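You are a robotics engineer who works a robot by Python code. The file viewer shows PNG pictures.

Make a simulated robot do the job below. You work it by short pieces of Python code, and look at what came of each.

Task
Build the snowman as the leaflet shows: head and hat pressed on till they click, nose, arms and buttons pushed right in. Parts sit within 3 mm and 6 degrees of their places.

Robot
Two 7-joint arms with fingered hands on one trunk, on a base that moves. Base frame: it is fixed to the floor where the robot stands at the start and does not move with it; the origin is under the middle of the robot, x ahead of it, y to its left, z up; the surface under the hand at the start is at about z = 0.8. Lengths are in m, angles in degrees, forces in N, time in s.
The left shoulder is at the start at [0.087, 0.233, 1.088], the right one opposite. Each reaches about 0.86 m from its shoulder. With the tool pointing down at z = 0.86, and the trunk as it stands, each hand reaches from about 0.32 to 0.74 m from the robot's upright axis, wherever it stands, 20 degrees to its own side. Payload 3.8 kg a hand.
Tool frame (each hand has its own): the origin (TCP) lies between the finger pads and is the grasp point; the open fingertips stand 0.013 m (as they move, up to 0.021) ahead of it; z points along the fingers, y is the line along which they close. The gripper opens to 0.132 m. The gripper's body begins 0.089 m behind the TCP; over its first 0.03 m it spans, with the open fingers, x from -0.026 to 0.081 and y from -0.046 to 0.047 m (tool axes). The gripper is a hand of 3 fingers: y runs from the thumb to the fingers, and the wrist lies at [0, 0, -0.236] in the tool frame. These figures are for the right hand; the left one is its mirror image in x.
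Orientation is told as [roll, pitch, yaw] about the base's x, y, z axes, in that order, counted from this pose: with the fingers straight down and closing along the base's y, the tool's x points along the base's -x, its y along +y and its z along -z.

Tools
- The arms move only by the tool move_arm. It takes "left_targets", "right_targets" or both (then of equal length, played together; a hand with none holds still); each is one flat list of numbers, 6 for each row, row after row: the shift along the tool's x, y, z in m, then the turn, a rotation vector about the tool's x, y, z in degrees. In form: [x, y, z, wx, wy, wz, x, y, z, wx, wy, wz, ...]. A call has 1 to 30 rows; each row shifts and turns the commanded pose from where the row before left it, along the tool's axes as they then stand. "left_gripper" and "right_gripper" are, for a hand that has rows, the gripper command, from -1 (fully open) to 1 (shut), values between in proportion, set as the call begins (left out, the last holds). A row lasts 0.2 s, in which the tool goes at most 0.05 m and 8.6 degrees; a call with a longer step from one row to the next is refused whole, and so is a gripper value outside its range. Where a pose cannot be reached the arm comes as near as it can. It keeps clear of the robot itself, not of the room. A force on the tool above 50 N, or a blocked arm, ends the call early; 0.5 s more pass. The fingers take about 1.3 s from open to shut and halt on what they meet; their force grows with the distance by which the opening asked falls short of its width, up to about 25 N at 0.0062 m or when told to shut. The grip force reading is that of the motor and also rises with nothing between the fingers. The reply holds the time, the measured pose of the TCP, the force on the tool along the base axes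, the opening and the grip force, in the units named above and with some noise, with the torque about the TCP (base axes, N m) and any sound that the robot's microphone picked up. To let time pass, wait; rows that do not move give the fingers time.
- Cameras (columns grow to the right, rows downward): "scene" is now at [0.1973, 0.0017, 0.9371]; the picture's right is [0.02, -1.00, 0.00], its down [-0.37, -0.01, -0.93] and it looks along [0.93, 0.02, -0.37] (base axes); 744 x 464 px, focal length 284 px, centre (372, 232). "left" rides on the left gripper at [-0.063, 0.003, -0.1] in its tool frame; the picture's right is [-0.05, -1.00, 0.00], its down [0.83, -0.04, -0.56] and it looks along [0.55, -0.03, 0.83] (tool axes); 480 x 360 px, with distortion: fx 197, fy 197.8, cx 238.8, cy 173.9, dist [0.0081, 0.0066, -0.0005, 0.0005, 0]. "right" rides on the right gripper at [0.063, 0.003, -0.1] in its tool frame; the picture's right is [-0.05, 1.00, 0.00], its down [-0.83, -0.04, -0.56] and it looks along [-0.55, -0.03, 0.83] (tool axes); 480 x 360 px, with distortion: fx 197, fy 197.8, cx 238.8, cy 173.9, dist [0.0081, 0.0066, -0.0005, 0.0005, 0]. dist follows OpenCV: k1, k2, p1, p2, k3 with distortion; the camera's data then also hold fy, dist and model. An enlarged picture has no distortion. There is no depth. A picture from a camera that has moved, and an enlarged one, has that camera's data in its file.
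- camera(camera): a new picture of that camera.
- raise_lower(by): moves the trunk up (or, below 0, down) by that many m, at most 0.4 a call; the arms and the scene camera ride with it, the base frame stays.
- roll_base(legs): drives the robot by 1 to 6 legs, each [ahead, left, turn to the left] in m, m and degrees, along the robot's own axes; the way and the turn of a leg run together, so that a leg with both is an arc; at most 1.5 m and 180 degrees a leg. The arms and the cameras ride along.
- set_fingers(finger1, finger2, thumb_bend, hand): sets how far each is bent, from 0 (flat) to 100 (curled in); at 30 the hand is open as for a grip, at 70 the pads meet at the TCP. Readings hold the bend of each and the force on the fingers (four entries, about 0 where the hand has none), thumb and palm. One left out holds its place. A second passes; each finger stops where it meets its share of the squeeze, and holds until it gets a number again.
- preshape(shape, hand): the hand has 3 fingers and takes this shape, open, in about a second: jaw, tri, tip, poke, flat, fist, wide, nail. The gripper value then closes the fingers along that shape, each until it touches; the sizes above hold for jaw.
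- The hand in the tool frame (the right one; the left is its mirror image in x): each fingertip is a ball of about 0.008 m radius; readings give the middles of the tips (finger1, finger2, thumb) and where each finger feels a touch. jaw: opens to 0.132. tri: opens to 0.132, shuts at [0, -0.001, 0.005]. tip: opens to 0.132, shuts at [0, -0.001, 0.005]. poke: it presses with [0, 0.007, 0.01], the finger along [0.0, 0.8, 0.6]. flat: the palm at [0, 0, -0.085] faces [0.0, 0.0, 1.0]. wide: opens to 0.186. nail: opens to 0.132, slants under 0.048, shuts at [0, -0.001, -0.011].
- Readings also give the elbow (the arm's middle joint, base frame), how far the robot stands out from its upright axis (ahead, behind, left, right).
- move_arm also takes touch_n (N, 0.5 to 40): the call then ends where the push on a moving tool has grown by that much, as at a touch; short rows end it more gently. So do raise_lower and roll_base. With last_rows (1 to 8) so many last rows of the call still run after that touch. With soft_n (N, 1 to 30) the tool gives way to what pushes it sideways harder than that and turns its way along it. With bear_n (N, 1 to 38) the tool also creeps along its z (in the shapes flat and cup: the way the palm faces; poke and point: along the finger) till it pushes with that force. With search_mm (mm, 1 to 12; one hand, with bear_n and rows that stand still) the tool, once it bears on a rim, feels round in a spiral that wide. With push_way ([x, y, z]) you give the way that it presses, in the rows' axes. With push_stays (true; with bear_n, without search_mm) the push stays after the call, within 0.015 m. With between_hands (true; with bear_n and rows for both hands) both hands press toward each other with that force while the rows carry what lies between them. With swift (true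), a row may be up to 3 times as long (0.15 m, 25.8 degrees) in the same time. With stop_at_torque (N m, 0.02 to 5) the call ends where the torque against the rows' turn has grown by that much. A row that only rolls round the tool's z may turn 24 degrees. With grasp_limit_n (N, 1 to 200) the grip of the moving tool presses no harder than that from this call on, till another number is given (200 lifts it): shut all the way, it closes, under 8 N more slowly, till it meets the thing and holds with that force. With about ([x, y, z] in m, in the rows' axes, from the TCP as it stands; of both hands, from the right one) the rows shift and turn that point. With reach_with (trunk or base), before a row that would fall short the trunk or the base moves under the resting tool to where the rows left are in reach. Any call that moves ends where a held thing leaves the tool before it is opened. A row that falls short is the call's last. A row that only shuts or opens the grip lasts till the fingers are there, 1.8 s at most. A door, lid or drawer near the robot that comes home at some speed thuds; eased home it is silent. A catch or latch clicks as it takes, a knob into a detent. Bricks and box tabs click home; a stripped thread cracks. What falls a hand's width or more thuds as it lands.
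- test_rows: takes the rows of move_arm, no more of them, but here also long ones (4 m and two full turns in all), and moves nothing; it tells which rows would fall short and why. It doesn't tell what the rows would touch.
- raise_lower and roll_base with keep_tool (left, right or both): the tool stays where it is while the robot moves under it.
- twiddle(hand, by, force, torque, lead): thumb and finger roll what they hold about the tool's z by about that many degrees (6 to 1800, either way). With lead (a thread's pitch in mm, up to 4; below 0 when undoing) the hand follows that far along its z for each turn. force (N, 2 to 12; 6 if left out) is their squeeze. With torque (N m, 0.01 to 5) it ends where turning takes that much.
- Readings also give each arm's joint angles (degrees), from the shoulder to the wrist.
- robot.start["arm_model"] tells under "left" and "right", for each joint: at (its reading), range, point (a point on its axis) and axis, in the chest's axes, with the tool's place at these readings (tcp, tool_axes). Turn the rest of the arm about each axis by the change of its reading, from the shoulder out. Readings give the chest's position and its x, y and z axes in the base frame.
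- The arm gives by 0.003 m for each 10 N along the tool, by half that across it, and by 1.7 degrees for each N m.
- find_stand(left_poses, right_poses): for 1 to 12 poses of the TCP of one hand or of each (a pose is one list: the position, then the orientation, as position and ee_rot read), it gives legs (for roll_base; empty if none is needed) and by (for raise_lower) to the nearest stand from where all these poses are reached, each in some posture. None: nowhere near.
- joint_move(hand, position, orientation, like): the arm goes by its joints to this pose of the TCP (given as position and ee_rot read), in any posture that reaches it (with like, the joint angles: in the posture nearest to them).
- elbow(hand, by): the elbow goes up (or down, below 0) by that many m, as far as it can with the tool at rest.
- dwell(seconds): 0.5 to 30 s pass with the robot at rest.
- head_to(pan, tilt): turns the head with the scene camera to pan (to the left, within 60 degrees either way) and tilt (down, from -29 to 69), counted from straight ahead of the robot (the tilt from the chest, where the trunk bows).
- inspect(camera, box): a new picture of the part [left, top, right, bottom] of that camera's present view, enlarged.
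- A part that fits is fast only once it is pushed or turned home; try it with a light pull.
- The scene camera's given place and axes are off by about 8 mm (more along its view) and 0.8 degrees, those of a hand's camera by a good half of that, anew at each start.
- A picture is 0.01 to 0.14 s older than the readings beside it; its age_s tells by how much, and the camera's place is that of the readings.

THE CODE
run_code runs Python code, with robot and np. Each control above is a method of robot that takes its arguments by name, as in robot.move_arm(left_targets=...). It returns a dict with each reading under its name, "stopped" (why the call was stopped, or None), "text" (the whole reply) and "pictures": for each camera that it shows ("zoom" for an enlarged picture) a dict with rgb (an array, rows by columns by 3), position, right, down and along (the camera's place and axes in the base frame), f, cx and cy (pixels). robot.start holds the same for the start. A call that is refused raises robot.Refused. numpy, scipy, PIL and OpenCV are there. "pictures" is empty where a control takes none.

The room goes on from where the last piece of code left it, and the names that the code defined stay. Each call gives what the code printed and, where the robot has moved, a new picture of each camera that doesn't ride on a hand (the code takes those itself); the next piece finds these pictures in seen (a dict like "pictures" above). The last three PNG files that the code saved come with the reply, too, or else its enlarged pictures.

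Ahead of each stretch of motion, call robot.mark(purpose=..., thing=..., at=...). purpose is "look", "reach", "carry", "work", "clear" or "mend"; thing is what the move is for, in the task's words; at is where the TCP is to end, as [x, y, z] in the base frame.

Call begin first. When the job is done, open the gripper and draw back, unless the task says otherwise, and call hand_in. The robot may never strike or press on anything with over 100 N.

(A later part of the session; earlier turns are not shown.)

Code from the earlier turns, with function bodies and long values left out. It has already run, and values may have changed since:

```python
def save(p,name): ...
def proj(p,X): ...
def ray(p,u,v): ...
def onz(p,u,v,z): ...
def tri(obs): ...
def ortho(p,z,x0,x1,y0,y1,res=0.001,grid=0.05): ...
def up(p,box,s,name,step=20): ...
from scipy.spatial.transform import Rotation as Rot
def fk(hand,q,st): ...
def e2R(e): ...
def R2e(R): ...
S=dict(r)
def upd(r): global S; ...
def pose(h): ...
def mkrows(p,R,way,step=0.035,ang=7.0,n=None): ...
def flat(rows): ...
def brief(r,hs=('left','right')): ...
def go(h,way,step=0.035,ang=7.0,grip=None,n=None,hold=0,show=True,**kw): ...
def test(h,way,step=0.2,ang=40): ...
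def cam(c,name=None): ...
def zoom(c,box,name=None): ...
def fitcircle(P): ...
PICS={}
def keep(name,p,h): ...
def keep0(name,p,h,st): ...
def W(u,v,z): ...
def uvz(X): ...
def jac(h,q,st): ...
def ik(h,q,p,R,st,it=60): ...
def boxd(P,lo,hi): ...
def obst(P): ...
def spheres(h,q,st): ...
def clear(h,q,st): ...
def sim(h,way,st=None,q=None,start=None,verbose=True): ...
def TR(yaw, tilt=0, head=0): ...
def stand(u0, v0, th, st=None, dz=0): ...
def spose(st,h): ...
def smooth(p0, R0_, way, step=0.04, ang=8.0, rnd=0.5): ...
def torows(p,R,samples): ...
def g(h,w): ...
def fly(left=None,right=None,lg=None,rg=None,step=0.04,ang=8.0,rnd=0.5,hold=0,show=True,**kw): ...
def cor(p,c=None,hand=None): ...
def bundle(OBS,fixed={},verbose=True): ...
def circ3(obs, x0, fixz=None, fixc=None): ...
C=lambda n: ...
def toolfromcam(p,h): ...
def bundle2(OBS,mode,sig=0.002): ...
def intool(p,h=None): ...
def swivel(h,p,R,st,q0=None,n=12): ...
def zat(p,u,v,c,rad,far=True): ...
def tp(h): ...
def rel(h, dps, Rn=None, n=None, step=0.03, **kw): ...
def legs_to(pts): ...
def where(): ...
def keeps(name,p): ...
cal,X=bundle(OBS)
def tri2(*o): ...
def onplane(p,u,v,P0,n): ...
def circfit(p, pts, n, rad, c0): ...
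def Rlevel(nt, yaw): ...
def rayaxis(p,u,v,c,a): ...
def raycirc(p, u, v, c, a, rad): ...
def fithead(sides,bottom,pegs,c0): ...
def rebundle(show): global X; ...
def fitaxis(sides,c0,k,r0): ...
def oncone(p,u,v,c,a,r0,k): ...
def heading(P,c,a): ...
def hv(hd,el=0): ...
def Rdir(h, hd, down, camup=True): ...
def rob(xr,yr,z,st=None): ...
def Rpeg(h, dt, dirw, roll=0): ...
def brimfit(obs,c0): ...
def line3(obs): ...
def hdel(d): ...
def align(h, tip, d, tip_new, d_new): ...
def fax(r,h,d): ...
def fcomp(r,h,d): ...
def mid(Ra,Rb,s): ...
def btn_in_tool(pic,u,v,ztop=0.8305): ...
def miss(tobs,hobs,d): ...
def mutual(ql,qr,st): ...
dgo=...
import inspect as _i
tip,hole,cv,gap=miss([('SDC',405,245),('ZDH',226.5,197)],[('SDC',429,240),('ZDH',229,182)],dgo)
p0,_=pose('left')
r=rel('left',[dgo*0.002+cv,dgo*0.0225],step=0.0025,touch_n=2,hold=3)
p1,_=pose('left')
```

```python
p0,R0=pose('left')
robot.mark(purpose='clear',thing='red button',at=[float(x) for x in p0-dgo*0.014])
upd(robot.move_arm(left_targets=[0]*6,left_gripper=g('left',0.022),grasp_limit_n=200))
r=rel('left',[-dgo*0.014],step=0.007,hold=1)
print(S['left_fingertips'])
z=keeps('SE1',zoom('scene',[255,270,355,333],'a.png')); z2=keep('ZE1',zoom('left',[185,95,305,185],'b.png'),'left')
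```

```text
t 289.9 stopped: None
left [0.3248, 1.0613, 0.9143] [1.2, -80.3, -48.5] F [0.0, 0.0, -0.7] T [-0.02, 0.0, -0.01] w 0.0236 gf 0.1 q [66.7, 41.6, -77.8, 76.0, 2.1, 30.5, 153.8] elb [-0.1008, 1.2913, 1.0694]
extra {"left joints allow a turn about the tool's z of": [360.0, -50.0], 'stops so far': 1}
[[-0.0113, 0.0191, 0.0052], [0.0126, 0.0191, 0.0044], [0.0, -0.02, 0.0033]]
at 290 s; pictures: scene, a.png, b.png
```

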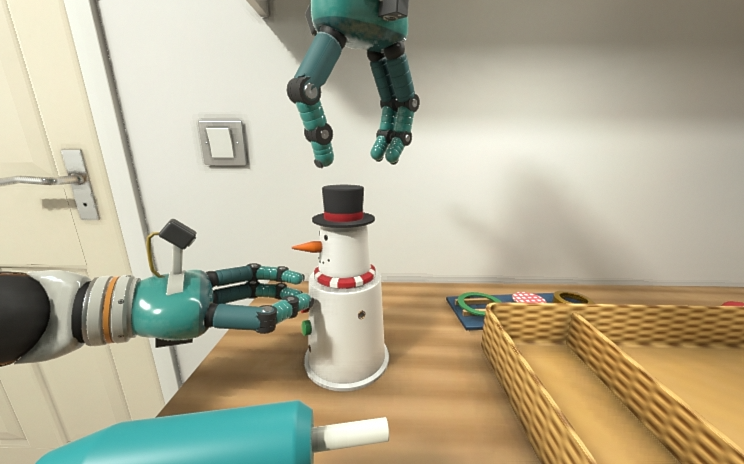

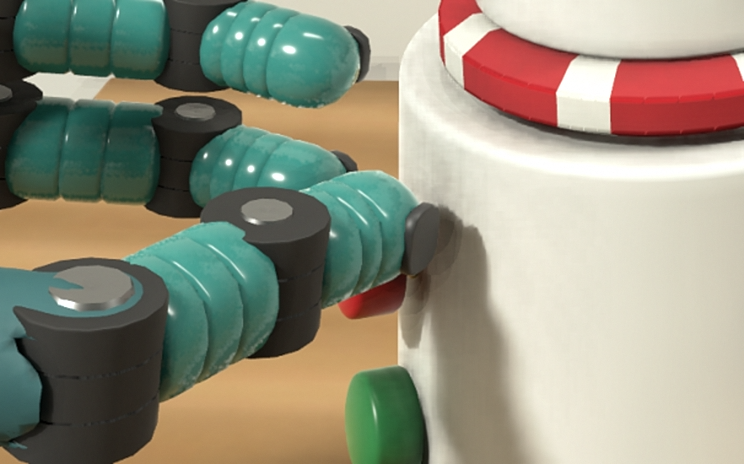

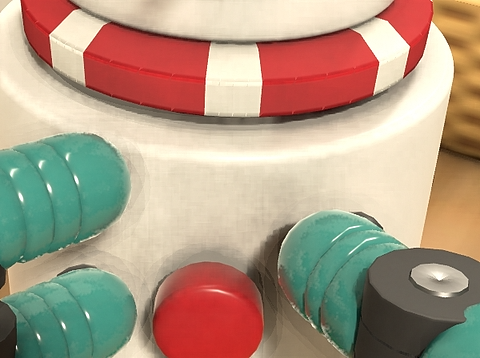

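```python
print(dgo,hv(299,-10.5),p0,pose('left')[0])
print(mkrows(p0,R0,[(p0-dgo*0.014,R0)],0.007,7))
print(r['text'])
```

```text
[ 0.6451 -0.7421 -0.1822] [ 0.6451 -0.7421 -0.1822] [0.3256 1.0605 0.9014] [0.3248 1.0613 0.9143]
[[np.float64(-9.774232751750688e-05), np.float64(0.00017060191566785059), np.float64(-0.006997238128274843), np.float64(0.0), np.float64(0.0), np.float64(0.0)], [np.float64(-9.774232751742556e-05), np.float64(0.0001706019156677006), np.float64(-0.006997238128274664), np.float64(0.0), np.float64(0.0), np.float64(0.0)]]
time: 289.9
left_position: [0.3248, 1.0613, 0.9143]
left_ee_rot: [1.2, -80.3, -48.5]
left_ft_force: [0.0, 0.0, -0.7]
left_wrist_torque: [-0.02, 0.0, -0.01]
left_grip_width: 0.0236
left_grip_force: 0.1
left_shape: tip
left_bend: [63.0, 63.0, 63.0]
left_finger forces: [0.0, 0.1, 0.0, 0.1, 0.0, 0.0]
left_fingertips: [[-0.0113, 0.0191, 0.0052], [0.0126, 0.0191, 0.0044], [0.0, -0.02, 0.0033]]
left_joint angles: [66.7, 41.6, -77.8, 76.0, 2.1, 30.5, 153.8]
left_elbow: [-0.1008, 1.2913, 1.0694]
right_position: [0.3302, 0.9849, 1.082]
right_ee_rot: [2.4, 6.7, -123.2]
right_ft_force: [0.1, 0.2, 0.0]
right_wrist_torque: [0.02, 0.01, -0.02]
right_grip_width: 0.0612
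right_grip_force: 0.1
right_shape: jaw
right_bend: [51.0, 51.0, 51.0]
right_finger forces: [0.0, 0.0, 0.1, 0.1, 0.1, 0.0]
right_fingertips: [[0.0118, 0.0388, 0.0048], [-0.012, 0.0383, 0.0051], [-0.0007, -0.0387, 0.0035]]
right_joint angles: [145.8, -23.5, 139.2, 91.5, 74.3, 81.2, -146.3]
right_elbow: [0.0096, 0.9335, 1.3197]
left joints allow a turn about the tool's z of: [360.0, -50.0]
trunk travel left (down, up): [-0.478, 0.003]
robot x, y, heading: [-0.1542, 0.8194, 31.9]
stands out: [0.589, 0.28, 0.446, 0.315]
chest position: [-0.1669, 0.8096, 1.1805]
chest axes: [[0.8412, 0.5226, -0.1389], [-0.5278, 0.8494, 0.0], [0.118, 0.0733, 0.9903]]
head pan, tilt: [-18.0, 16.1]
stops so far: 1
at 290 s; pictures: none, as the robot has not moved
```

```python
R0=np.diag([-1.,1,-1]); _RREF=R0.copy()
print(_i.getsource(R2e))
def e2R(e): return Rot.from_euler('xyz',e,degrees=True).as_matrix()@_RREF
def R2e(R): return Rot.from_matrix(R@_RREF.T).as_euler('xyz',degrees=True)
print(pose('left'), R2e(pose('left')[1]))
import types
gl=set()
for k,v in list(globals().items()):
    if isinstance(v,types.FunctionType) and v.__globals__ is globals():
        def names(co):
            s=set(co.co_names)
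            for c_ in co.co_consts:
                if isinstance(c_,types.CodeType): s|=names(c_)
            return s
        gl|={n for n in names(v.__code__) if n in globals() and not isinstance(globals()[n],(types.FunctionType,types.ModuleType))}
print(sorted(gl))
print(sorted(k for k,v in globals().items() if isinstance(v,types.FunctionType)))
z2=keep('ZE1',zoom('left',[185,115,305,205],'b.png'),'left')
```

```text
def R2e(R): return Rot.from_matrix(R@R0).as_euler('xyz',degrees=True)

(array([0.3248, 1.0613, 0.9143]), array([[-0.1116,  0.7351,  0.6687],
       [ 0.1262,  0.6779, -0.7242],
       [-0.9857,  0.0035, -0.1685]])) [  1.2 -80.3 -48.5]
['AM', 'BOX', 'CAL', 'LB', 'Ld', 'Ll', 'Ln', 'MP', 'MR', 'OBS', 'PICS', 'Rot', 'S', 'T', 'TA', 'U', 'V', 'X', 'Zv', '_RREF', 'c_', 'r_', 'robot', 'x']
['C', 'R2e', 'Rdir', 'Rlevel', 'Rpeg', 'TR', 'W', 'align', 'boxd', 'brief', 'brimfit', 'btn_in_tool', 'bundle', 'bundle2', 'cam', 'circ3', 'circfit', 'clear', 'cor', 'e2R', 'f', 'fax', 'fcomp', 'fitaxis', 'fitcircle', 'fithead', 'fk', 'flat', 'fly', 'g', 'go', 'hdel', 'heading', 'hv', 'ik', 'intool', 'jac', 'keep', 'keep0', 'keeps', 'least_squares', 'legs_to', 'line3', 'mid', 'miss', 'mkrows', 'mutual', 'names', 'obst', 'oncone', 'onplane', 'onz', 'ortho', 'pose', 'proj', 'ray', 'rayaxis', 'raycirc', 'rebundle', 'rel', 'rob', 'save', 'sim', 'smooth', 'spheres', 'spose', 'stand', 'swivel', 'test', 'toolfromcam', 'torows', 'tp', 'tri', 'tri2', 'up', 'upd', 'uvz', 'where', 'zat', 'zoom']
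at 290 s; pictures: b.png
```

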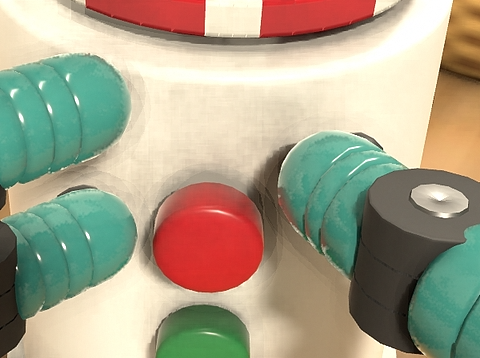

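```python
pl,Rl=pose('left')
pA=p0-dgo*0.0145+Rl[:,1]*0.0205
robot.mark(purpose='work',thing='red button',at=[float(a) for a in pA+dgo*0.008])
r=go('left',[(pl-dgo*0.012,Rl),(pA,Rl)],step=0.015,hold=1)
z=keeps('SE1',zoom('scene',[255,270,355,333],'a.png')); z2=keep('ZE1',zoom('left',[185,95,305,185],'b.png'),'left')
```

```text
t 291.0 stopped: None
left [0.3313, 1.0856, 0.9055] [1.2, -80.4, -48.8] F [0.3, 0.3, 0.2] T [0.02, 0.01, 0.03] w 0.0236 gf 0.0 q [66.9, 40.5, -78.1, 69.2, 2.2, 36.2, 153.6] elb [-0.0961, 1.2843, 1.0694]
extra {"left joints allow a turn about the tool's z of": [360.0, -50.0], 'stops so far': 1}
at 291 s; pictures: scene, a.png, b.png
```

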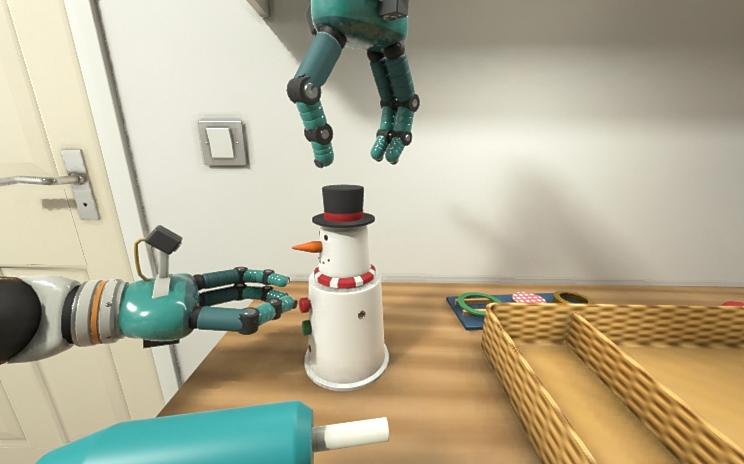

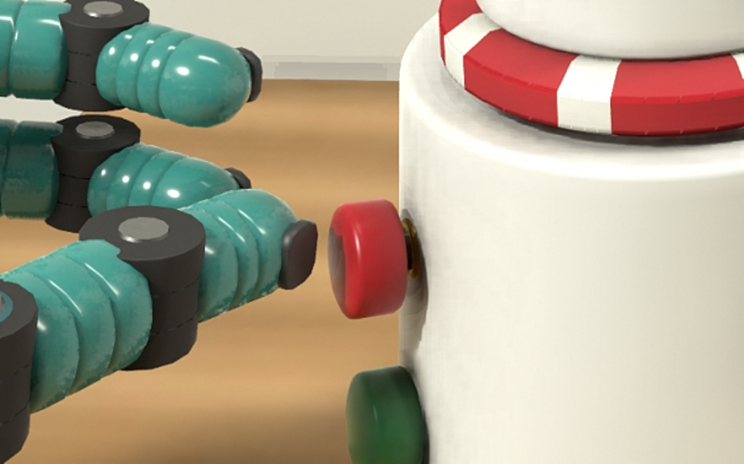

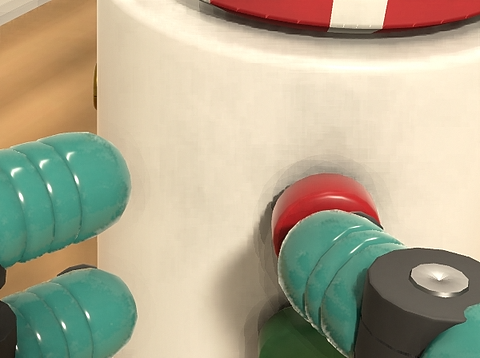

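```python
pl,Rl=pose('left')
r=rel('left',[dgo*0.010],step=0.0015,touch_n=1.8,hold=2)
print('went',1e3*(pose('left')[0]-pl)@dgo)
z=keeps('SE2',zoom('scene',[255,270,355,333],'a.png'))
```

```text
t 293.1 stopped: stopped in row 8 (left hand): the force on the tool changed by as much as was asked; the commanded pose now lies on the row's line, as far along as the tool got
left [0.3355, 1.0796, 0.9045] [1.2, -80.4, -48.7] F [-1.0, -0.3, 0.3] T [0.05, 0.04, 0.0] w 0.0227 gf 0.0 q [67.2, 39.2, -78.2, 68.2, 2.2, 36.0, 153.6] elb [-0.0926, 1.2841, 1.0666]
extra {"left joints allow a turn about the tool's z of": [360.0, -50.0], 'stops so far': 1, 'stopped in row 8 (left hand)': "the force on the tool changed by as much as was asked; the commanded pose now lies on the row's line, as far along as the tool got"}
went 7.343974608337158
at 293 s; pictures: scene, a.png
```

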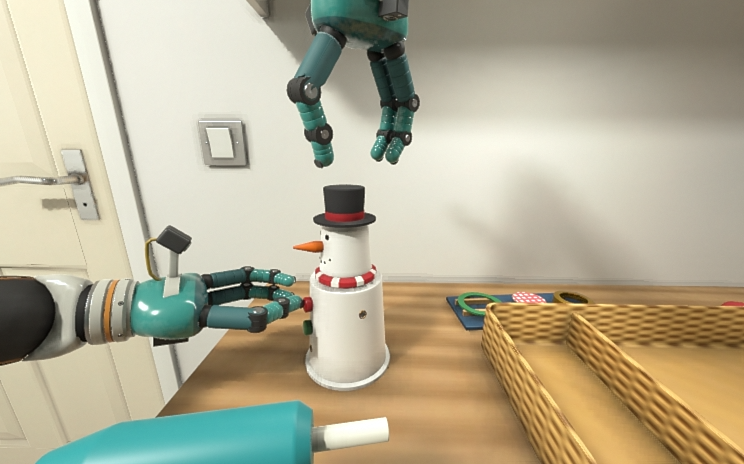

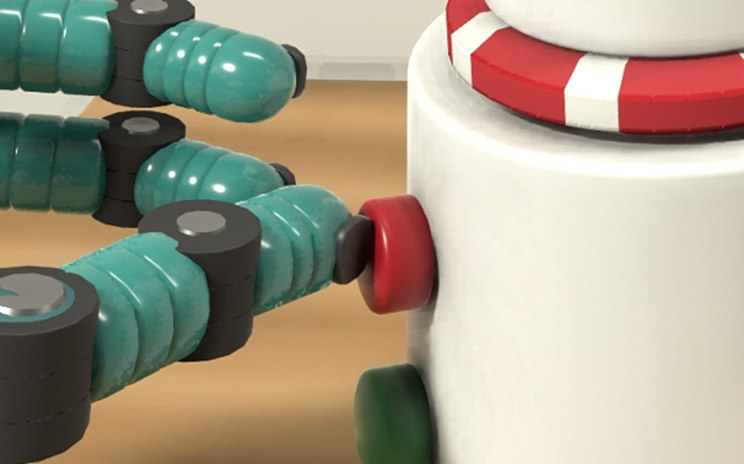

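```python
pl,Rl=pose('left'); th=19.9
Rride=TR(145+th,5,-35+th); pride=rob(0.44,0.15,1.06)
wayL=[(pl-dgo*0.025,Rl),(pl+hv(120)*0.055+np.array([0,0,0.10]),mid(Rl,Rride,0.35)),(pride,Rride)]
qL,_,_=sim('left',wayL)
print(mutual(qL,np.array(S['right_joint angles']),S))
for (u0,v0,t0) in [(0.035,-0.06,-3),(0.035,-0.08,-6),(0.035,-0.09,-10)]:
    s0=dict(S); s0['left_position']=pride; s0['left_ee_rot']=R2e(Rride); s0['left_joint angles']=qL
    st=stand(u0,v0,t0,st=s0)
    for yaw in (125,135):
        Rb=TR(yaw,1,yaw-180); P=X['yellow']+np.array([0,0,0.005])
        q,wo,em=sim('left',[(P+np.array([0,0,0.028]),Rb),(P,Rb)],st=st,q=qL,start=(np.array(st['left_position']),e2R(st['left_ee_rot'])),verbose=False)
        print((u0,v0,t0),yaw,np.round(q),'%.4f'%em,{k:(round(v[0],3),v[1]) for k,v in wo.items() if v[0]<0.08},mutual(q,np.array(S['right_joint angles']),st), {k:(round(v[0],3),v[1]) for k,v in clear('right',np.array(S['right_joint angles']),st).items() if v[0]<0.08})
```

```text
q [ 66.  43. -78.  71.   2.  37. 154.] err 0.0000 elbow uvz [0.163 1.291 1.072]
  q [ 91.  42. -88.  55. -19.  71. 145.] err 0.0000 elbow uvz [0.22  1.263 1.189]
  q [118.  65. -97. 108. -69.  74. 117.] err 0.0000 elbow uvz [0.125 1.306 1.342]
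  clear {'gun': (0.068, 'palm')} emax 0.0000
(np.float64(0.143), 'fore', 'fore')
(0.035, -0.06, -3) 125 [ 97.   4. -98.  35. -72.  71.  86.] 0.0001 {'leaflet': (0.037, 'upper'), 'shelf': (0.072, 'fore')} (np.float64(-0.012), 'fore', 'fing') {}
(0.035, -0.06, -3) 135 [ 97.   4. -99.  35. -72.  71.  96.] 0.0001 {'leaflet': (0.038, 'upper'), 'shelf': (0.073, 'fore')} (np.float64(-0.012), 'fore', 'fing') {}
(0.035, -0.08, -6) 125 [  97.   15. -100.   50.  -74.   68.   93.] 0.0001 {'leaflet': (0.056, 'upper')} (np.float64(0.025), 'fore', 'fing') {}
(0.035, -0.08, -6) 135 [  97.   15. -100.   50.  -73.   67.  103.] 0.0001 {'leaflet': (0.057, 'upper')} (np.float64(0.024), 'fore', 'fing') {}
(0.035, -0.09, -10) 125 [  97.   23. -101.   60.  -75.   65.   98.] 0.0000 {'leaflet': (0.068, 'upper')} (np.float64(0.065), 'fore', 'fing') {}
(0.035, -0.09, -10) 135 [  97.   23. -102.   60.  -74.   65.  108.] 0.0000 {'leaflet': (0.069, 'upper')} (np.float64(0.064), 'fore', 'fing') {}
at 293 s; pictures: none, as the robot has not moved
```

```python
robot.mark(purpose='clear',thing='red button',at=[float(a) for a in pride])
r=fly(left=wayL,lg=g('left',0.035),rnd=0.4)
if not r['stopped']:
    robot.mark(purpose='reach',thing='yellow button',at=[float(a) for a in X['yellow']+np.array([0,0,0.033])])
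    r=upd(robot.roll_base(legs=legs_to([(0.015,0.55,-3),(0.015,0.08,-3),(0.035,-0.09,-10)]))); brief(r); print(where())
```

```text
t 297.4 stopped: None
left [0.1401, 1.1787, 1.0607] [-0.2, 5.0, 176.9] F [0.3, 0.1, 0.6] T [-0.02, 0.0, -0.03] w 0.0349 gf 0.1 q [117.6, 64.7, -96.1, 107.7, -69.2, 74.8, 117.5] elb [-0.1479, 1.3025, 1.3397]
extra {"left joints allow a turn about the tool's z of": [290.0, -80.0], 'stops so far': 1}
t 306.5 stopped: None
left [0.4924, 0.0885, 1.059] [0.0, 5.0, 147.8] F [0.5, 0.0, 0.6] T [0.0, -0.01, 0.02] w 0.0349 gf 0.1 q [117.5, 64.6, -96.1, 107.5, -69.1, 74.9, 117.5] elb [0.3003, 0.3386, 1.3383]
right [0.5611, -0.1729, 1.0803] [2.3, 6.6, -152.6] F [-0.2, -0.6, 0.4] T [-0.04, -0.02, 0.0] w 0.0612 gf 0.1 q [145.8, -23.5, 139.3, 91.5, 74.3, 81.2, -146.3] elb [0.2566, -0.0618, 1.3199]
extra {'stops so far': 1}
[ 0.0396 -0.0934 -9.4   ]
at 306 s; pictures: scene
```

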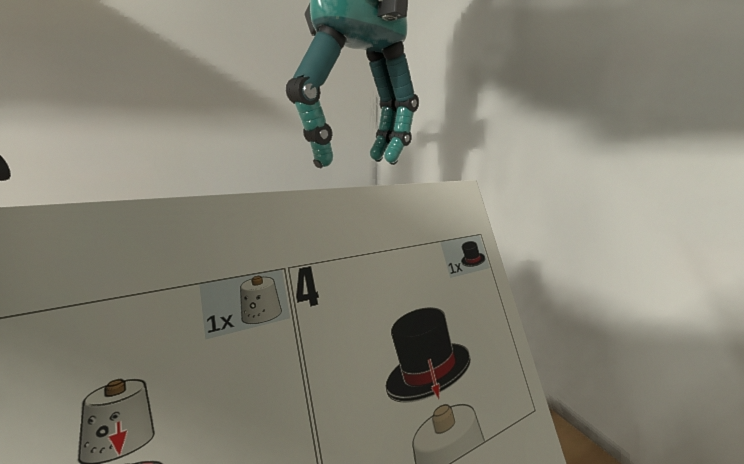

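```python
cL=keep('YL0',cam('left','a.png'),'left'); cR=keep('YR0',cam('right','b.png'),'right')
for k in ('yellow','t1b','t2b'):
    print(k,X[k],np.round(proj(C('YL0'),X[k]),1),np.round(proj(C('YR0'),X[k]),1))
print([k for k in X])
```

```text
yellow [ 0.5955 -0.0353  0.8305] [[209.3 157.8]] [[157.2  40.6]]
t1b [ 0.6465 -0.2292  0.8208] [[156.8 203. ]] [[286.1  66. ]]
t2b [ 0.7376 -0.225   0.822 ] [[182.  222.9]] [[316.7  -3.7]]
['aL', 'aR', 'b1', 'b2', 'b3', 'bpeg', 'c1', 'c2', 'c3', 'cBL', 'cBR', 'cFL', 'cFR', 'e2', 'eye', 'green', 'hat', 'hp2', 'hpeg1', 'm1', 'm2', 'm3', 'mm2', 'n2', 'nh', 'nosetip', 'peg', 'red', 'sh2', 'shole', 't1b', 't1tip', 't2b', 't2tip', 'yellow']
at 306 s; pictures: a.png, b.png
```

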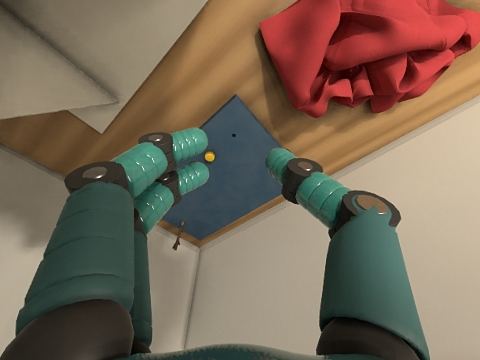

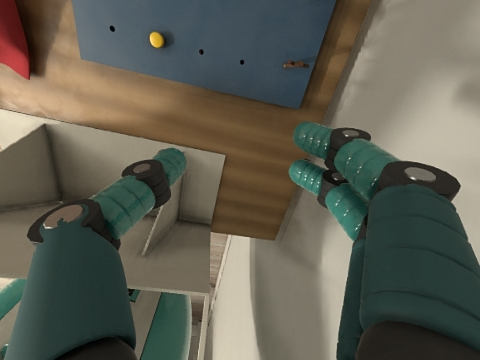

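```python
zt=keep('YT1',zoom('right',[266,42,326,87],'a.png'),'right')
zt2=keep('YT2',zoom('left',[140,205,220,265],'c.png'),'left')
Rb=TR(130,1,130-180); P=X['yellow']+np.array([0,0,0.005]); 
hov=P+np.array([0,0,0.028])-Rb[:,1]*0.002
pl,Rl=pose('left')
wayL=[(np.array([hov[0],hov[1],0.96])*0.8+pl*0.2,mid(Rl,Rb,0.7)),(hov,Rb)]
q,wo,em=sim('left',wayL); print(mutual(q,np.array(S['right_joint angles']),S))
if em<0.002 and min(v[0] for k,v in wo.items() if k not in ('table','mat'))>0.03:
    robot.mark(purpose='reach',thing='yellow button',at=[float(a) for a in P])
    r=fly(left=wayL,hold=1)
    zb=keep('YB1',zoom('left',[170,70,310,175],'b.png'),'left')
```

```text
q [110.  38. -97.  78. -70.  73. 109.] err 0.0000 elbow uvz [0.417 0.135 1.282]
  q [ 100.   25. -100.   63.  -74.   67.  104.] err 0.0000 elbow uvz [0.424 0.083 1.203]
  clear {'shelf': (0.08, 'fore')} emax 0.0000
(np.float64(0.059), 'wrist', 'fing')
t 308.6 stopped: None
left [0.5953, -0.0338, 0.8656] [-0.2, 1.0, 142.0] F [0.1, -1.1, 0.2] T [-0.01, 0.0, -0.02] w 0.0349 gf 0.0 q [99.1, 25.9, -99.2, 64.0, -75.3, 67.6, 104.2] elb [0.3962, 0.1713, 1.202]
extra {"left joints allow a turn about the tool's z of": [270.0, -70.0], 'stops so far': 1}
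at 309 s; pictures: scene, a.png, c.png, b.png
```

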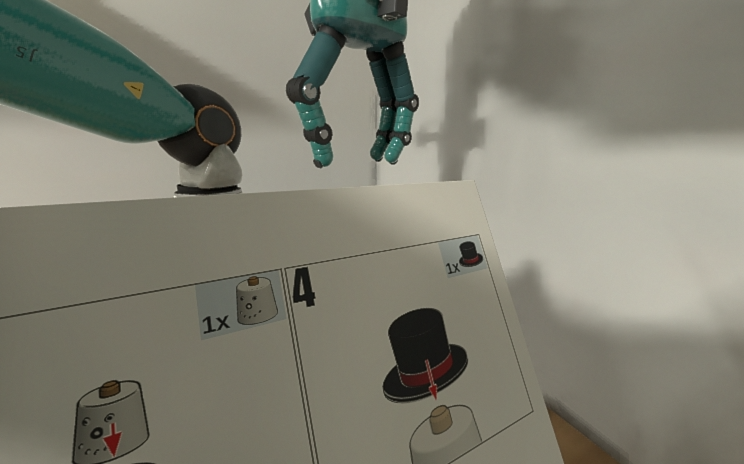

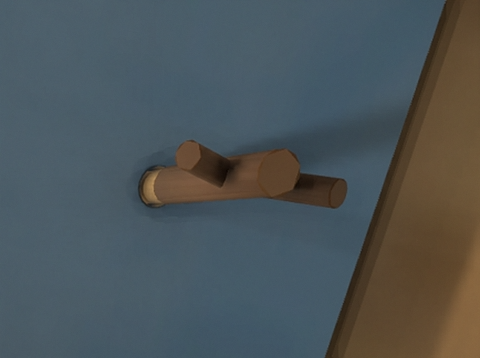

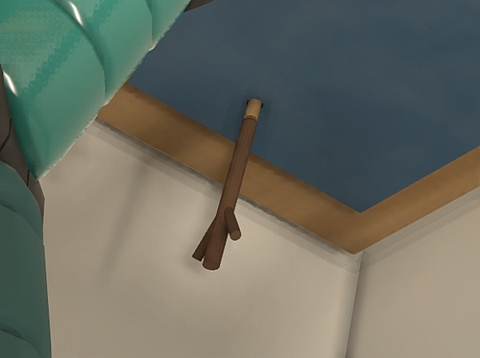

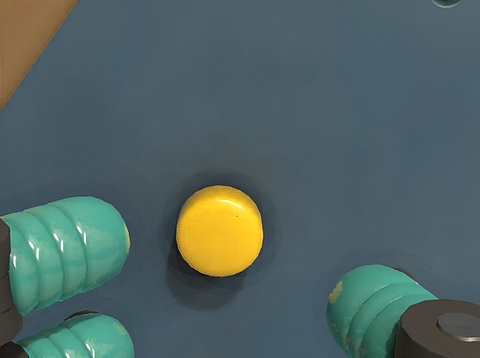

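```python
Pb,bt,t_,R_=btn_in_tool('YB1',220,236.5); print(Pb,bt,t_,pose('left')[0],R2e(R_))
cL=keep('YL1',cam('left','a.png'),'left')
for k in ('t1b','t1tip','t2b','t2tip'): print(k,np.round(proj(C('YL1'),X[k]),1))
```

```text
[ 0.5936 -0.0345  0.8305] [-0.0011  0.0033  0.0346] [ 0.5961 -0.0323  0.8651] [ 0.5953 -0.0338  0.8656] [  0.0176   0.9662 142.011 ]
t1b [[131.8 253.2]]
t1tip [[ 90.2 336.1]]
t2b [[186.1 283.5]]
t2tip [[169.6 358.9]]
at 309 s; pictures: a.png
```

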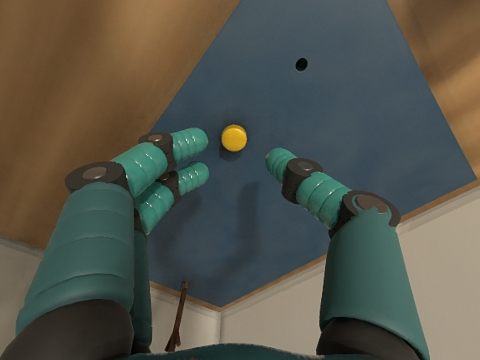

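```python
pl,Rl=pose('left'); dxy=Rl@np.array([-0.0011,0.0013,0])
r=rel('left',[dxy+Rl[:,2]*0.02,Rl[:,2]*0.0125],step=0.005,touch_n=2,hold=2)
zb=keep('YB2',zoom('left',[170,100,310,205],'b.png'),'left')
```

```text
t 310.9 stopped: stopped in row 9 (left hand): the force on the tool changed by as much as was asked; the commanded pose now lies on the row's line, as far along as the tool got
left [0.5959, -0.0344, 0.8337] [-0.2, 1.0, 142.0] F [0.4, 0.4, 1.8] T [-0.04, 0.07, -0.02] w 0.0351 gf 0.1 q [96.4, 23.8, -100.1, 61.6, -76.5, 65.5, 103.8] elb [0.3971, 0.1649, 1.1829]
extra {'left_touch': [[-0.0164, 0.0253, 0.0142], None, None], "left joints allow a turn about the tool's z of": [270.0, -70.0], 'stops so far': 1, 'stopped in row 9 (left hand)': "the force on the tool changed by as much as was asked; the commanded pose now lies on the row's line, as far along as the tool got"}
at 311 s; pictures: scene, b.png
```

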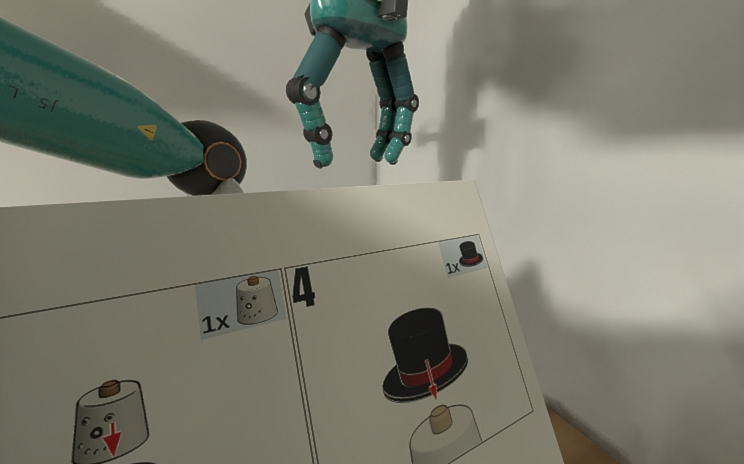

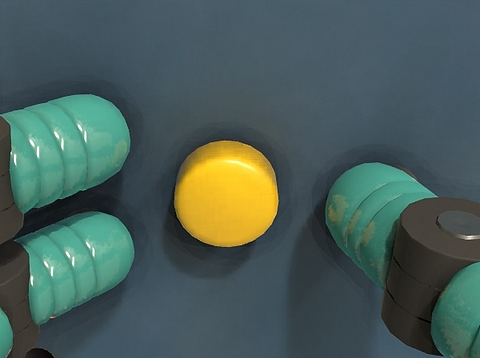

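```python
pl,Rl=pose('left')
r=upd(robot.move_arm(left_targets=[-0.001,0,-0.0005,0,0,0]))
r=upd(robot.move_arm(left_targets=[0]*6,left_gripper=1,grasp_limit_n=10)); brief(r,('left',))
r=upd(robot.dwell(seconds=0.7)); brief(r,('left',)); print(S['left_fingertips'],S['left_finger forces'])
zb=keep('YB3',zoom('left',[170,100,310,205],'a.png'),'left')
if 0.005<S['left_grip_width']<0.012:
    robot.mark(purpose='carry',thing='yellow button',at=[float(a) for a in W(0.545,0.96,0.836)])
    r=rel('left',[-Rl[:,2]*0.022,-Rl[:,2]*0.02],step=0.011)
    zb=keep('YB4',zoom('left',[170,100,310,205],'b.png'),'left')
```

```text
t 313.1 stopped: None
left [0.5949, -0.034, 0.8342] [-0.2, 1.0, 142.0] F [-0.5, 0.6, -0.6] T [-0.05, 0.0, 0.0] w 0.0103 gf 7.4 q [96.4, 24.0, -100.1, 61.7, -76.6, 65.5, 103.8] elb [0.4003, 0.1639, 1.1825]
extra {'left_mean force': [-0.14, 0.26, 0.5], 'left_touch': [[-0.0074, 0.0078, 0.005], [0.0084, 0.0094, 0.0052], [0.0012, -0.0055, 0.0056]], 'right_mean force': [0.15, -0.13, 0.01], "left joints allow a turn about the tool's z of": [270.0, -70.0], 'stops so far': 1}
t 313.8 stopped: None
left [0.5948, -0.0341, 0.8343] [-0.2, 1.0, 142.0] F [-0.5, 0.6, -0.3] T [0.01, 0.01, -0.02] w 0.01 gf 7.0 q [96.4, 24.0, -100.1, 61.7, -76.5, 65.5, 103.7] elb [0.4003, 0.1639, 1.1825]
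extra {'left_mean force': [0.06, 0.48, 0.03], 'left_touch': [[-0.0074, 0.0083, 0.0045], [0.0068, 0.0091, 0.0051], [0.0012, -0.0053, 0.0051]], 'right_mean force': [0.1, -0.15, 0.02], 'stops so far': 1}
[[-0.0123, 0.012, 0.0048], [0.0121, 0.0131, 0.0049], [-0.0004, -0.0132, 0.0041]] [2.2, 3.0, 0.0, 0.0, 5.6, 0.0]
t 315.1 stopped: None
left [0.5949, -0.0326, 0.8773] [-0.2, 1.1, 142.1] F [-0.6, 0.6, 0.0] T [-0.01, 0.01, 0.02] w 0.0098 gf 6.7 q [100.1, 27.0, -98.6, 65.6, -75.1, 68.4, 104.9] elb [0.4004, 0.1774, 1.2144]
extra {'left_touch': [[-0.0078, 0.0079, 0.0055], [0.0068, 0.0091, 0.0045], [0.0004, -0.0061, 0.0047]], "left joints allow a turn about the tool's z of": [270.0, -70.0], 'stops so far': 1}
at 315 s; pictures: scene, a.png, b.png
```

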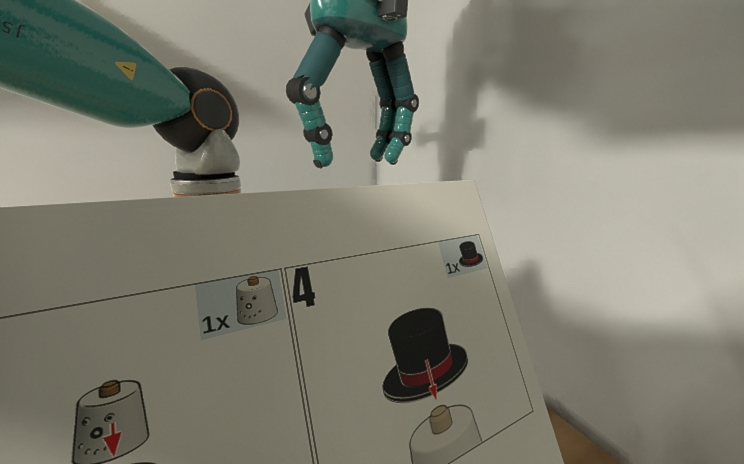

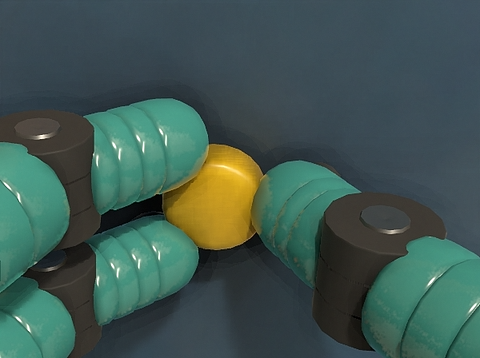

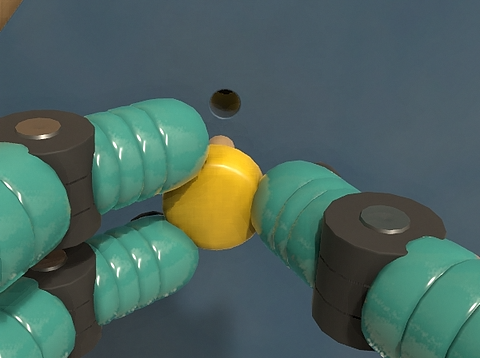

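```python
pl,Rl=pose('left'); th=where()[2]
Rride=TR(145+th,5,-35+th); pride=rob(0.44,0.15,1.06)
wayL=[(pl*0.8+pride*0.2+np.array([0,0,0.07]),mid(Rl,Rride,0.3)),(pride,Rride)]
q,wo,em=sim('left',wayL)
if em<0.002:
    r=fly(left=wayL,lg=1,grasp_limit_n=10)
    if not r['stopped'] and 0.004<S['left_grip_width']<0.012:
        r=upd(robot.roll_base(legs=legs_to([(0.015,0.08,-3),(0.015,0.55,-3),(0.015,0.825,21)]))); brief(r); print(where())
        zb=keep('YB5',zoom('left',[170,100,310,205],'b.png'),'left')
```

```text
q [109.  39. -96.  79. -71.  74. 110.] err 0.0000 elbow uvz [0.418 0.138 1.282]
  q [116.  65. -94. 108. -70.  76. 118.] err 0.0000 elbow uvz [0.365 0.269 1.336]
  clear {} emax 0.0000
t 317.1 stopped: None
left [0.4909, 0.0851, 1.06] [-0.1, 4.7, 147.4] F [-0.5, 0.7, -0.1] T [0.0, -0.01, 0.01] w 0.0104 gf 6.6 q [115.5, 64.8, -93.1, 107.8, -70.1, 76.5, 118.0] elb [0.3048, 0.34, 1.3331]
extra {'left_touch': [[-0.0065, 0.0081, 0.0051], [0.0083, 0.0093, 0.0052], [0.0013, -0.0057, 0.0056]], "left joints allow a turn about the tool's z of": [290.0, -80.0], 'stops so far': 1}
t 326.2 stopped: None
left [0.1285, 1.1775, 1.0599] [-0.1, 4.6, 177.6] F [-0.9, -0.5, -0.5] T [-0.02, 0.02, 0.01] w 0.0102 gf 9.9 q [115.5, 64.7, -93.1, 107.8, -70.0, 76.6, 118.0] elb [-0.1607, 1.3056, 1.3333]
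right [0.3234, 0.9884, 1.081] [2.3, 6.7, -122.3] F [0.0, -0.4, 0.0] T [0.0, 0.0, -0.03] w 0.0612 gf 0.0 q [145.8, -23.6, 139.2, 91.5, 74.3, 81.2, -146.2] elb [0.0031, 0.9356, 1.3199]
extra {'left_touch': [[-0.0068, 0.0082, 0.0048], [0.0085, 0.0084, 0.0052], [0.0008, -0.0055, 0.0039]], 'stops so far': 1}
[ 0.0137  0.8278 21.    ]
at 326 s; pictures: scene, b.png
```

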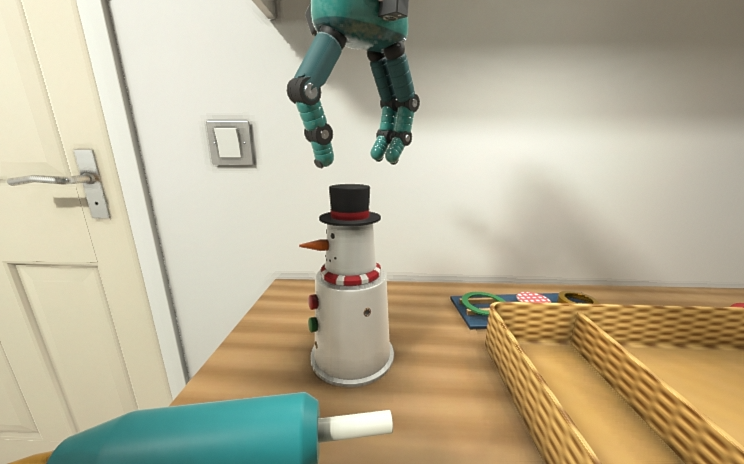

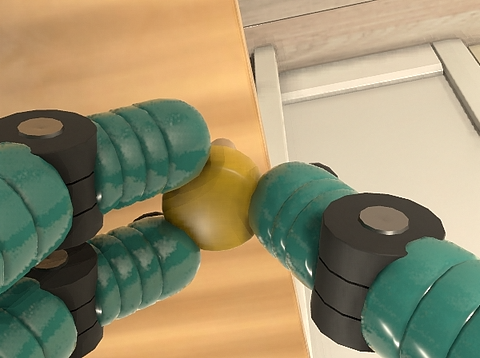

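```python
zs=keeps('SF0',zoom('scene',[280,285,400,360],'a.png'))
hb=X['c3']+W(0.004,-0.001,-0.001)+dgo*np.array([1,1,0])*0.0013
print(uvz(hb),proj(C('SF0'),hb), proj(C('SF0'),hole+dgo*np.array([1,1,0])*0.0013))
Rbt=Rpeg('left',[0,0,1],dgo); tipt=np.array([0,0.003,0.032])
ppre=hb-dgo*0.02-Rbt@tipt
pl,Rl=pose('left')
wayL=[(ppre+hv(120)*0.06+np.array([0,0,0.085]),mid(Rl,Rbt,0.65)),(ppre-dgo*0.02+np.array([0,0,0.01]),Rbt),(ppre,Rbt)]
q,wo,em=sim('left',wayL); print(wo)
```

```text
[0.5454 0.9583 0.835 ] [[225.5935 374.4589]] [[225.9212  99.266 ]]
  q [ 83.  42. -87.  57. -23.  70. 140.] err 0.0000 elbow uvz [0.195 1.274 1.148]
  q [ 61.  41. -77.  67.  -1.  42. 151.] err 0.0000 elbow uvz [0.14  1.283 1.044]
  q [ 61.  37. -77.  63.  -2.  42. 150.] err 0.0000 elbow uvz [0.151 1.266 1.033]
  clear {'gun': (0.047, 'palm'), 'table': (0.023, 'wrist')} emax 0.0000
{'leaflet': (0.9317720124534334, 'palm'), 'rwall': (1.4667597516521613, 'upper'), 'bwall': (0.2590961565920321, 'palm'), 'shelf': (0.12423402708012236, 'fore'), 'basket': (0.33244507261470224, 'palm'), 'gun': (0.04711041598140574, 'palm'), 'table': (0.023125642900792817, 'wrist'), 'br1': (0.9566062576844849, 'palm'), 'br2': (0.1902603554075885, 'fore')}
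at 326 s; pictures: a.png
```

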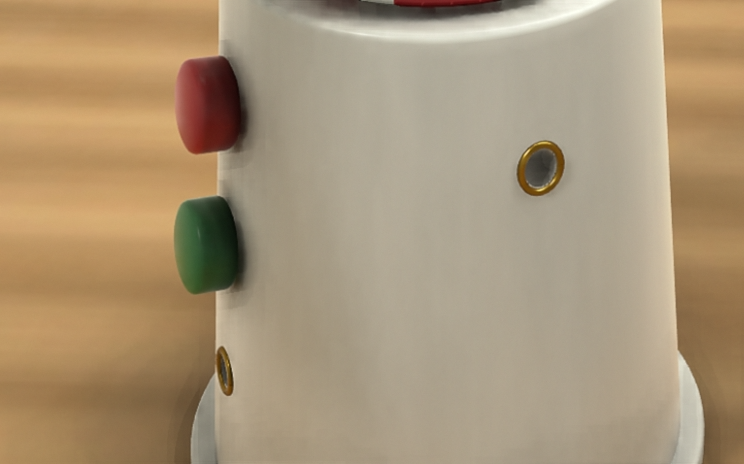

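```python
robot.mark(purpose='carry',thing='yellow button',at=[float(a) for a in ppre])
r=fly(left=wayL,hold=1,rnd=0.4)
zs=keeps('SF1',zoom('scene',[260,315,340,365],'a.png'))
zl=keep('ZF1',zoom('left',[195,95,285,165],'b.png'),'left')
print(proj(C('SF1'),hb),proj(C('ZF1'),hb))
```

```text
t 330.8 stopped: None
left [0.3001, 1.0878, 0.846] [1.2, -79.8, -50.3] F [0.5, -0.1, -0.2] T [-0.02, -0.01, -0.01] w 0.0102 gf 9.7 q [60.8, 36.6, -76.2, 62.0, -2.7, 42.7, 150.7] elb [-0.1154, 1.2679, 1.0308]
extra {'left_touch': [[-0.0066, 0.0085, 0.005], [0.0078, 0.0087, 0.0056], [0.0017, -0.0062, 0.0041]], "left joints allow a turn about the tool's z of": [350.0, -50.0], 'stops so far': 1}
[[530.1451 282.3112]] [[226.2077 198.5833]]
at 331 s; pictures: scene, a.png, b.png
```

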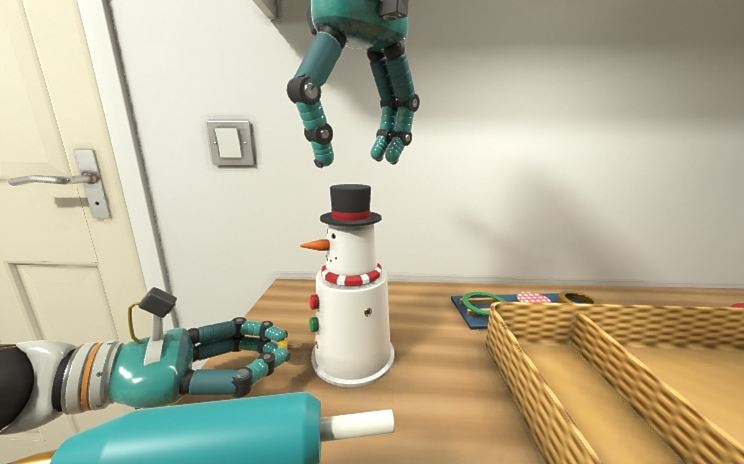

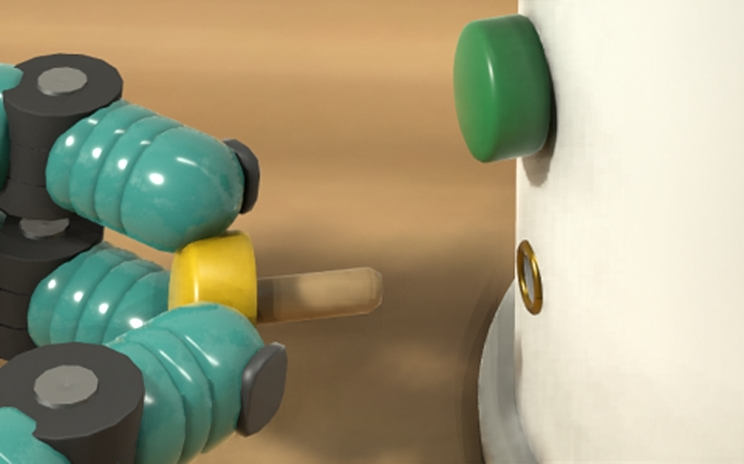

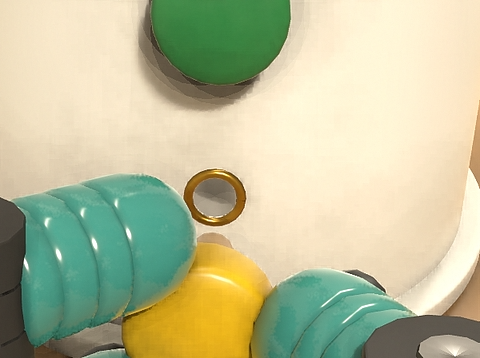

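```python
up(PICS['ZF1'],(110,150,300,358),4,'a.png'); up(PICS['SF1'],(150,210,570,350),2,'b.png')
tip,hole,cv,gap=miss([('SF1',380,290),('ZF1',212.5,246)],[('SF1',529.5,277),('ZF1',215,197)],dgo)
root,rr=tri([(C('SF1'),256,300.5),(C('ZF1'),202,305)]); print(rr, hdel(tip-root), np.linalg.norm(tip-root))
t_,R_=tp('left'); print(R_.T@(tip-t_),R_.T@(root-t_))
for e in (-5,-10.5,-15): print(e,proj(C('SF1'),tip-hv(299,e)*0.017),proj(C('ZF1'),tip-hv(299,e)*0.017))
for h_ in (295,303): print(h_,proj(C('SF1'),tip-hv(h_,-10.5)*0.017),proj(C('ZF1'),tip-hv(h_,-10.5)*0.017))
```

```text
tip [0.5372 0.977  0.8397] [0.0002 0.0002] hole [0.5472 0.9587 0.8347] [0.0002 0.0002] gap 21.4, need left -0.2 up -1.2 mm
[0.0002 0.0002] [294.4  -9.2] 0.016746324620192612
[0.0012 0.0027 0.0328] [0.0015 0.0041 0.0161]
-5 [[254.5891 316.3639]] [[211.2942 313.2943]]
-10.5 [[255.3015 305.763 ]] [[211.6262 302.6105]]
-15 [[256.7639 296.9492]] [[211.9127 293.3333]]
295 [[253.9194 300.5181]] [[202.7254 302.1259]]
303 [[257.3084 310.8561]] [[220.5337 302.7063]]
at 331 s; pictures: a.png, b.png
```

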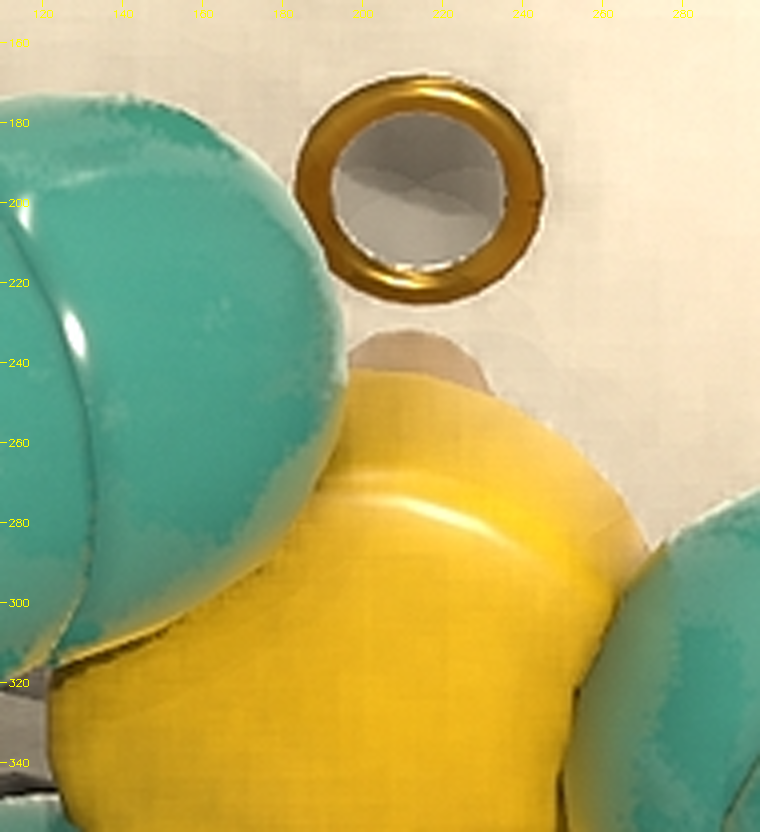

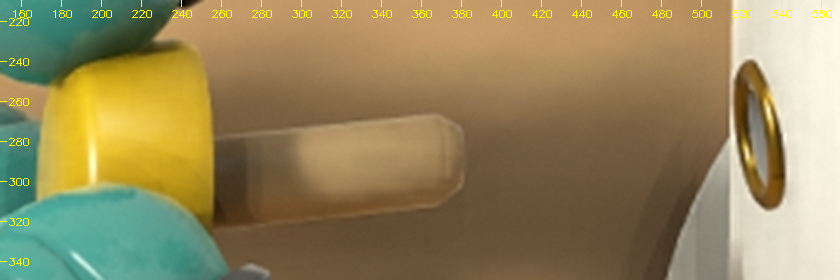

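```python
pn,Rn=align('left',tip,hv(295,-10),hole-dgo*0.004,dgo)
q,wo,em=sim('left',[(pn,Rn)])
r=go('left',[(pn,Rn)],step=0.008,hold=2)
zs=keeps('SF2',zoom('scene',[275,320,335,358],'a.png'))
zl=keep('ZF2',zoom('left',[195,95,285,165],'b.png'),'left')
print(proj(C('SF2'),hole),proj(C('ZF2'),hole))
```

```text
q [ 59.  36. -75.  66.  -2.  35. 149.] err 0.0000 elbow uvz [0.147 1.263 1.023]
  clear {'gun': (0.041, 'wrist'), 'table': (0.021, 'wrist')} emax 0.0000
t 331.9 stopped: None
left [0.3097, 1.0719, 0.8414] [2.4, -79.2, -47.6] F [0.3, 0.4, -0.5] T [0.03, 0.02, 0.0] w 0.0102 gf 9.6 q [59.4, 35.8, -75.1, 66.1, -2.1, 34.7, 149.6] elb [-0.1165, 1.2675, 1.0234]
extra {'left_mean force': [0.49, -0.08, 0.26], 'left_touch': [[-0.0073, 0.0075, 0.0048], [0.0081, 0.0087, 0.005], [0.0011, -0.0061, 0.0039]], 'right_mean force': [-0.12, 0.19, 0.01], "left joints allow a turn about the tool's z of": [350.0, -50.0], 'stops so far': 1}
[[517.2327 302.2991]] [[216.4037 247.5871]]
at 332 s; pictures: scene, a.png, b.png
```

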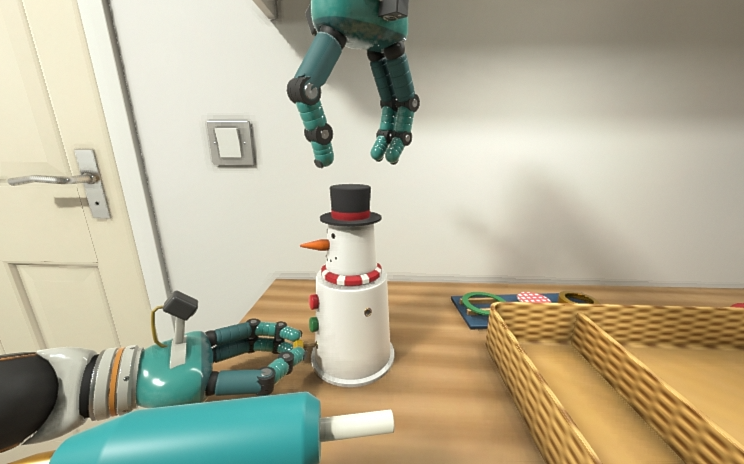

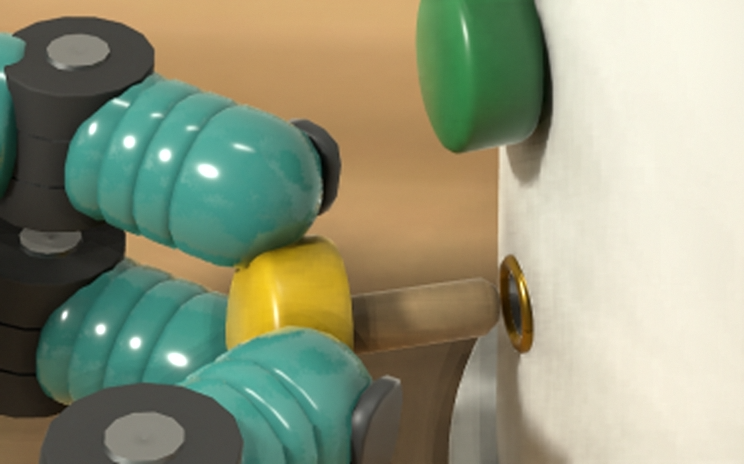

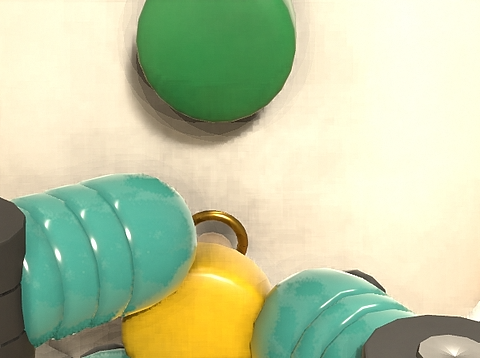

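```python
tip,hole2,cv,gap=miss([('SF2',498,305),('ZF2',212,247)],[('SF2',516.5,303),('ZF2',215,239)],dgo)
pI,RI=pose('left')
if np.linalg.norm(cv)<0.0015:
    robot.mark(purpose='work',thing='yellow button',at=[float(a) for a in pI+dgo*0.02])
    r=rel('left',[dgo*0.0015+cv,dgo*0.0205],step=0.0025,touch_n=2,hold=3)
    print('went',1e3*(pose('left')[0]-pI)@dgo)
    zs=keeps('SF3',zoom('scene',[275,320,335,358],'a.png'))
    zl=keep('ZF3',zoom('left',[195,95,285,165],'b.png'),'left')
```

```text
tip [0.5466 0.9604 0.8355] [0.0005 0.0005] hole [0.5473 0.9586 0.8354] [0.0007 0.0007] gap 2.0, need left -0.3 up 0.3 mm
t 334.6 stopped: stopped in row 11 (left hand): the force on the tool changed by as much as was asked; the commanded pose now lies on the row's line, as far along as the tool got
left [0.3221, 1.06, 0.8374] [2.4, -79.2, -47.6] F [-0.8, 0.3, -0.2] T [0.04, 0.01, -0.02] w 0.0105 gf 10.2 q [60.2, 32.8, -75.4, 63.3, -2.0, 34.3, 149.4] elb [-0.1054, 1.2533, 1.0212]
extra {'left_touch': [[-0.0068, 0.0084, 0.0048], [0.0087, 0.0093, 0.0053], [0.0013, -0.0061, 0.0044]], "left joints allow a turn about the tool's z of": [350.0, -50.0], 'stops so far': 1, 'stopped in row 11 (left hand)': "the force on the tool changed by as much as was asked; the commanded pose now lies on the row's line, as far along as the tool got"}
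went 17.558506117430866
at 335 s; pictures: scene, a.png, b.png
```

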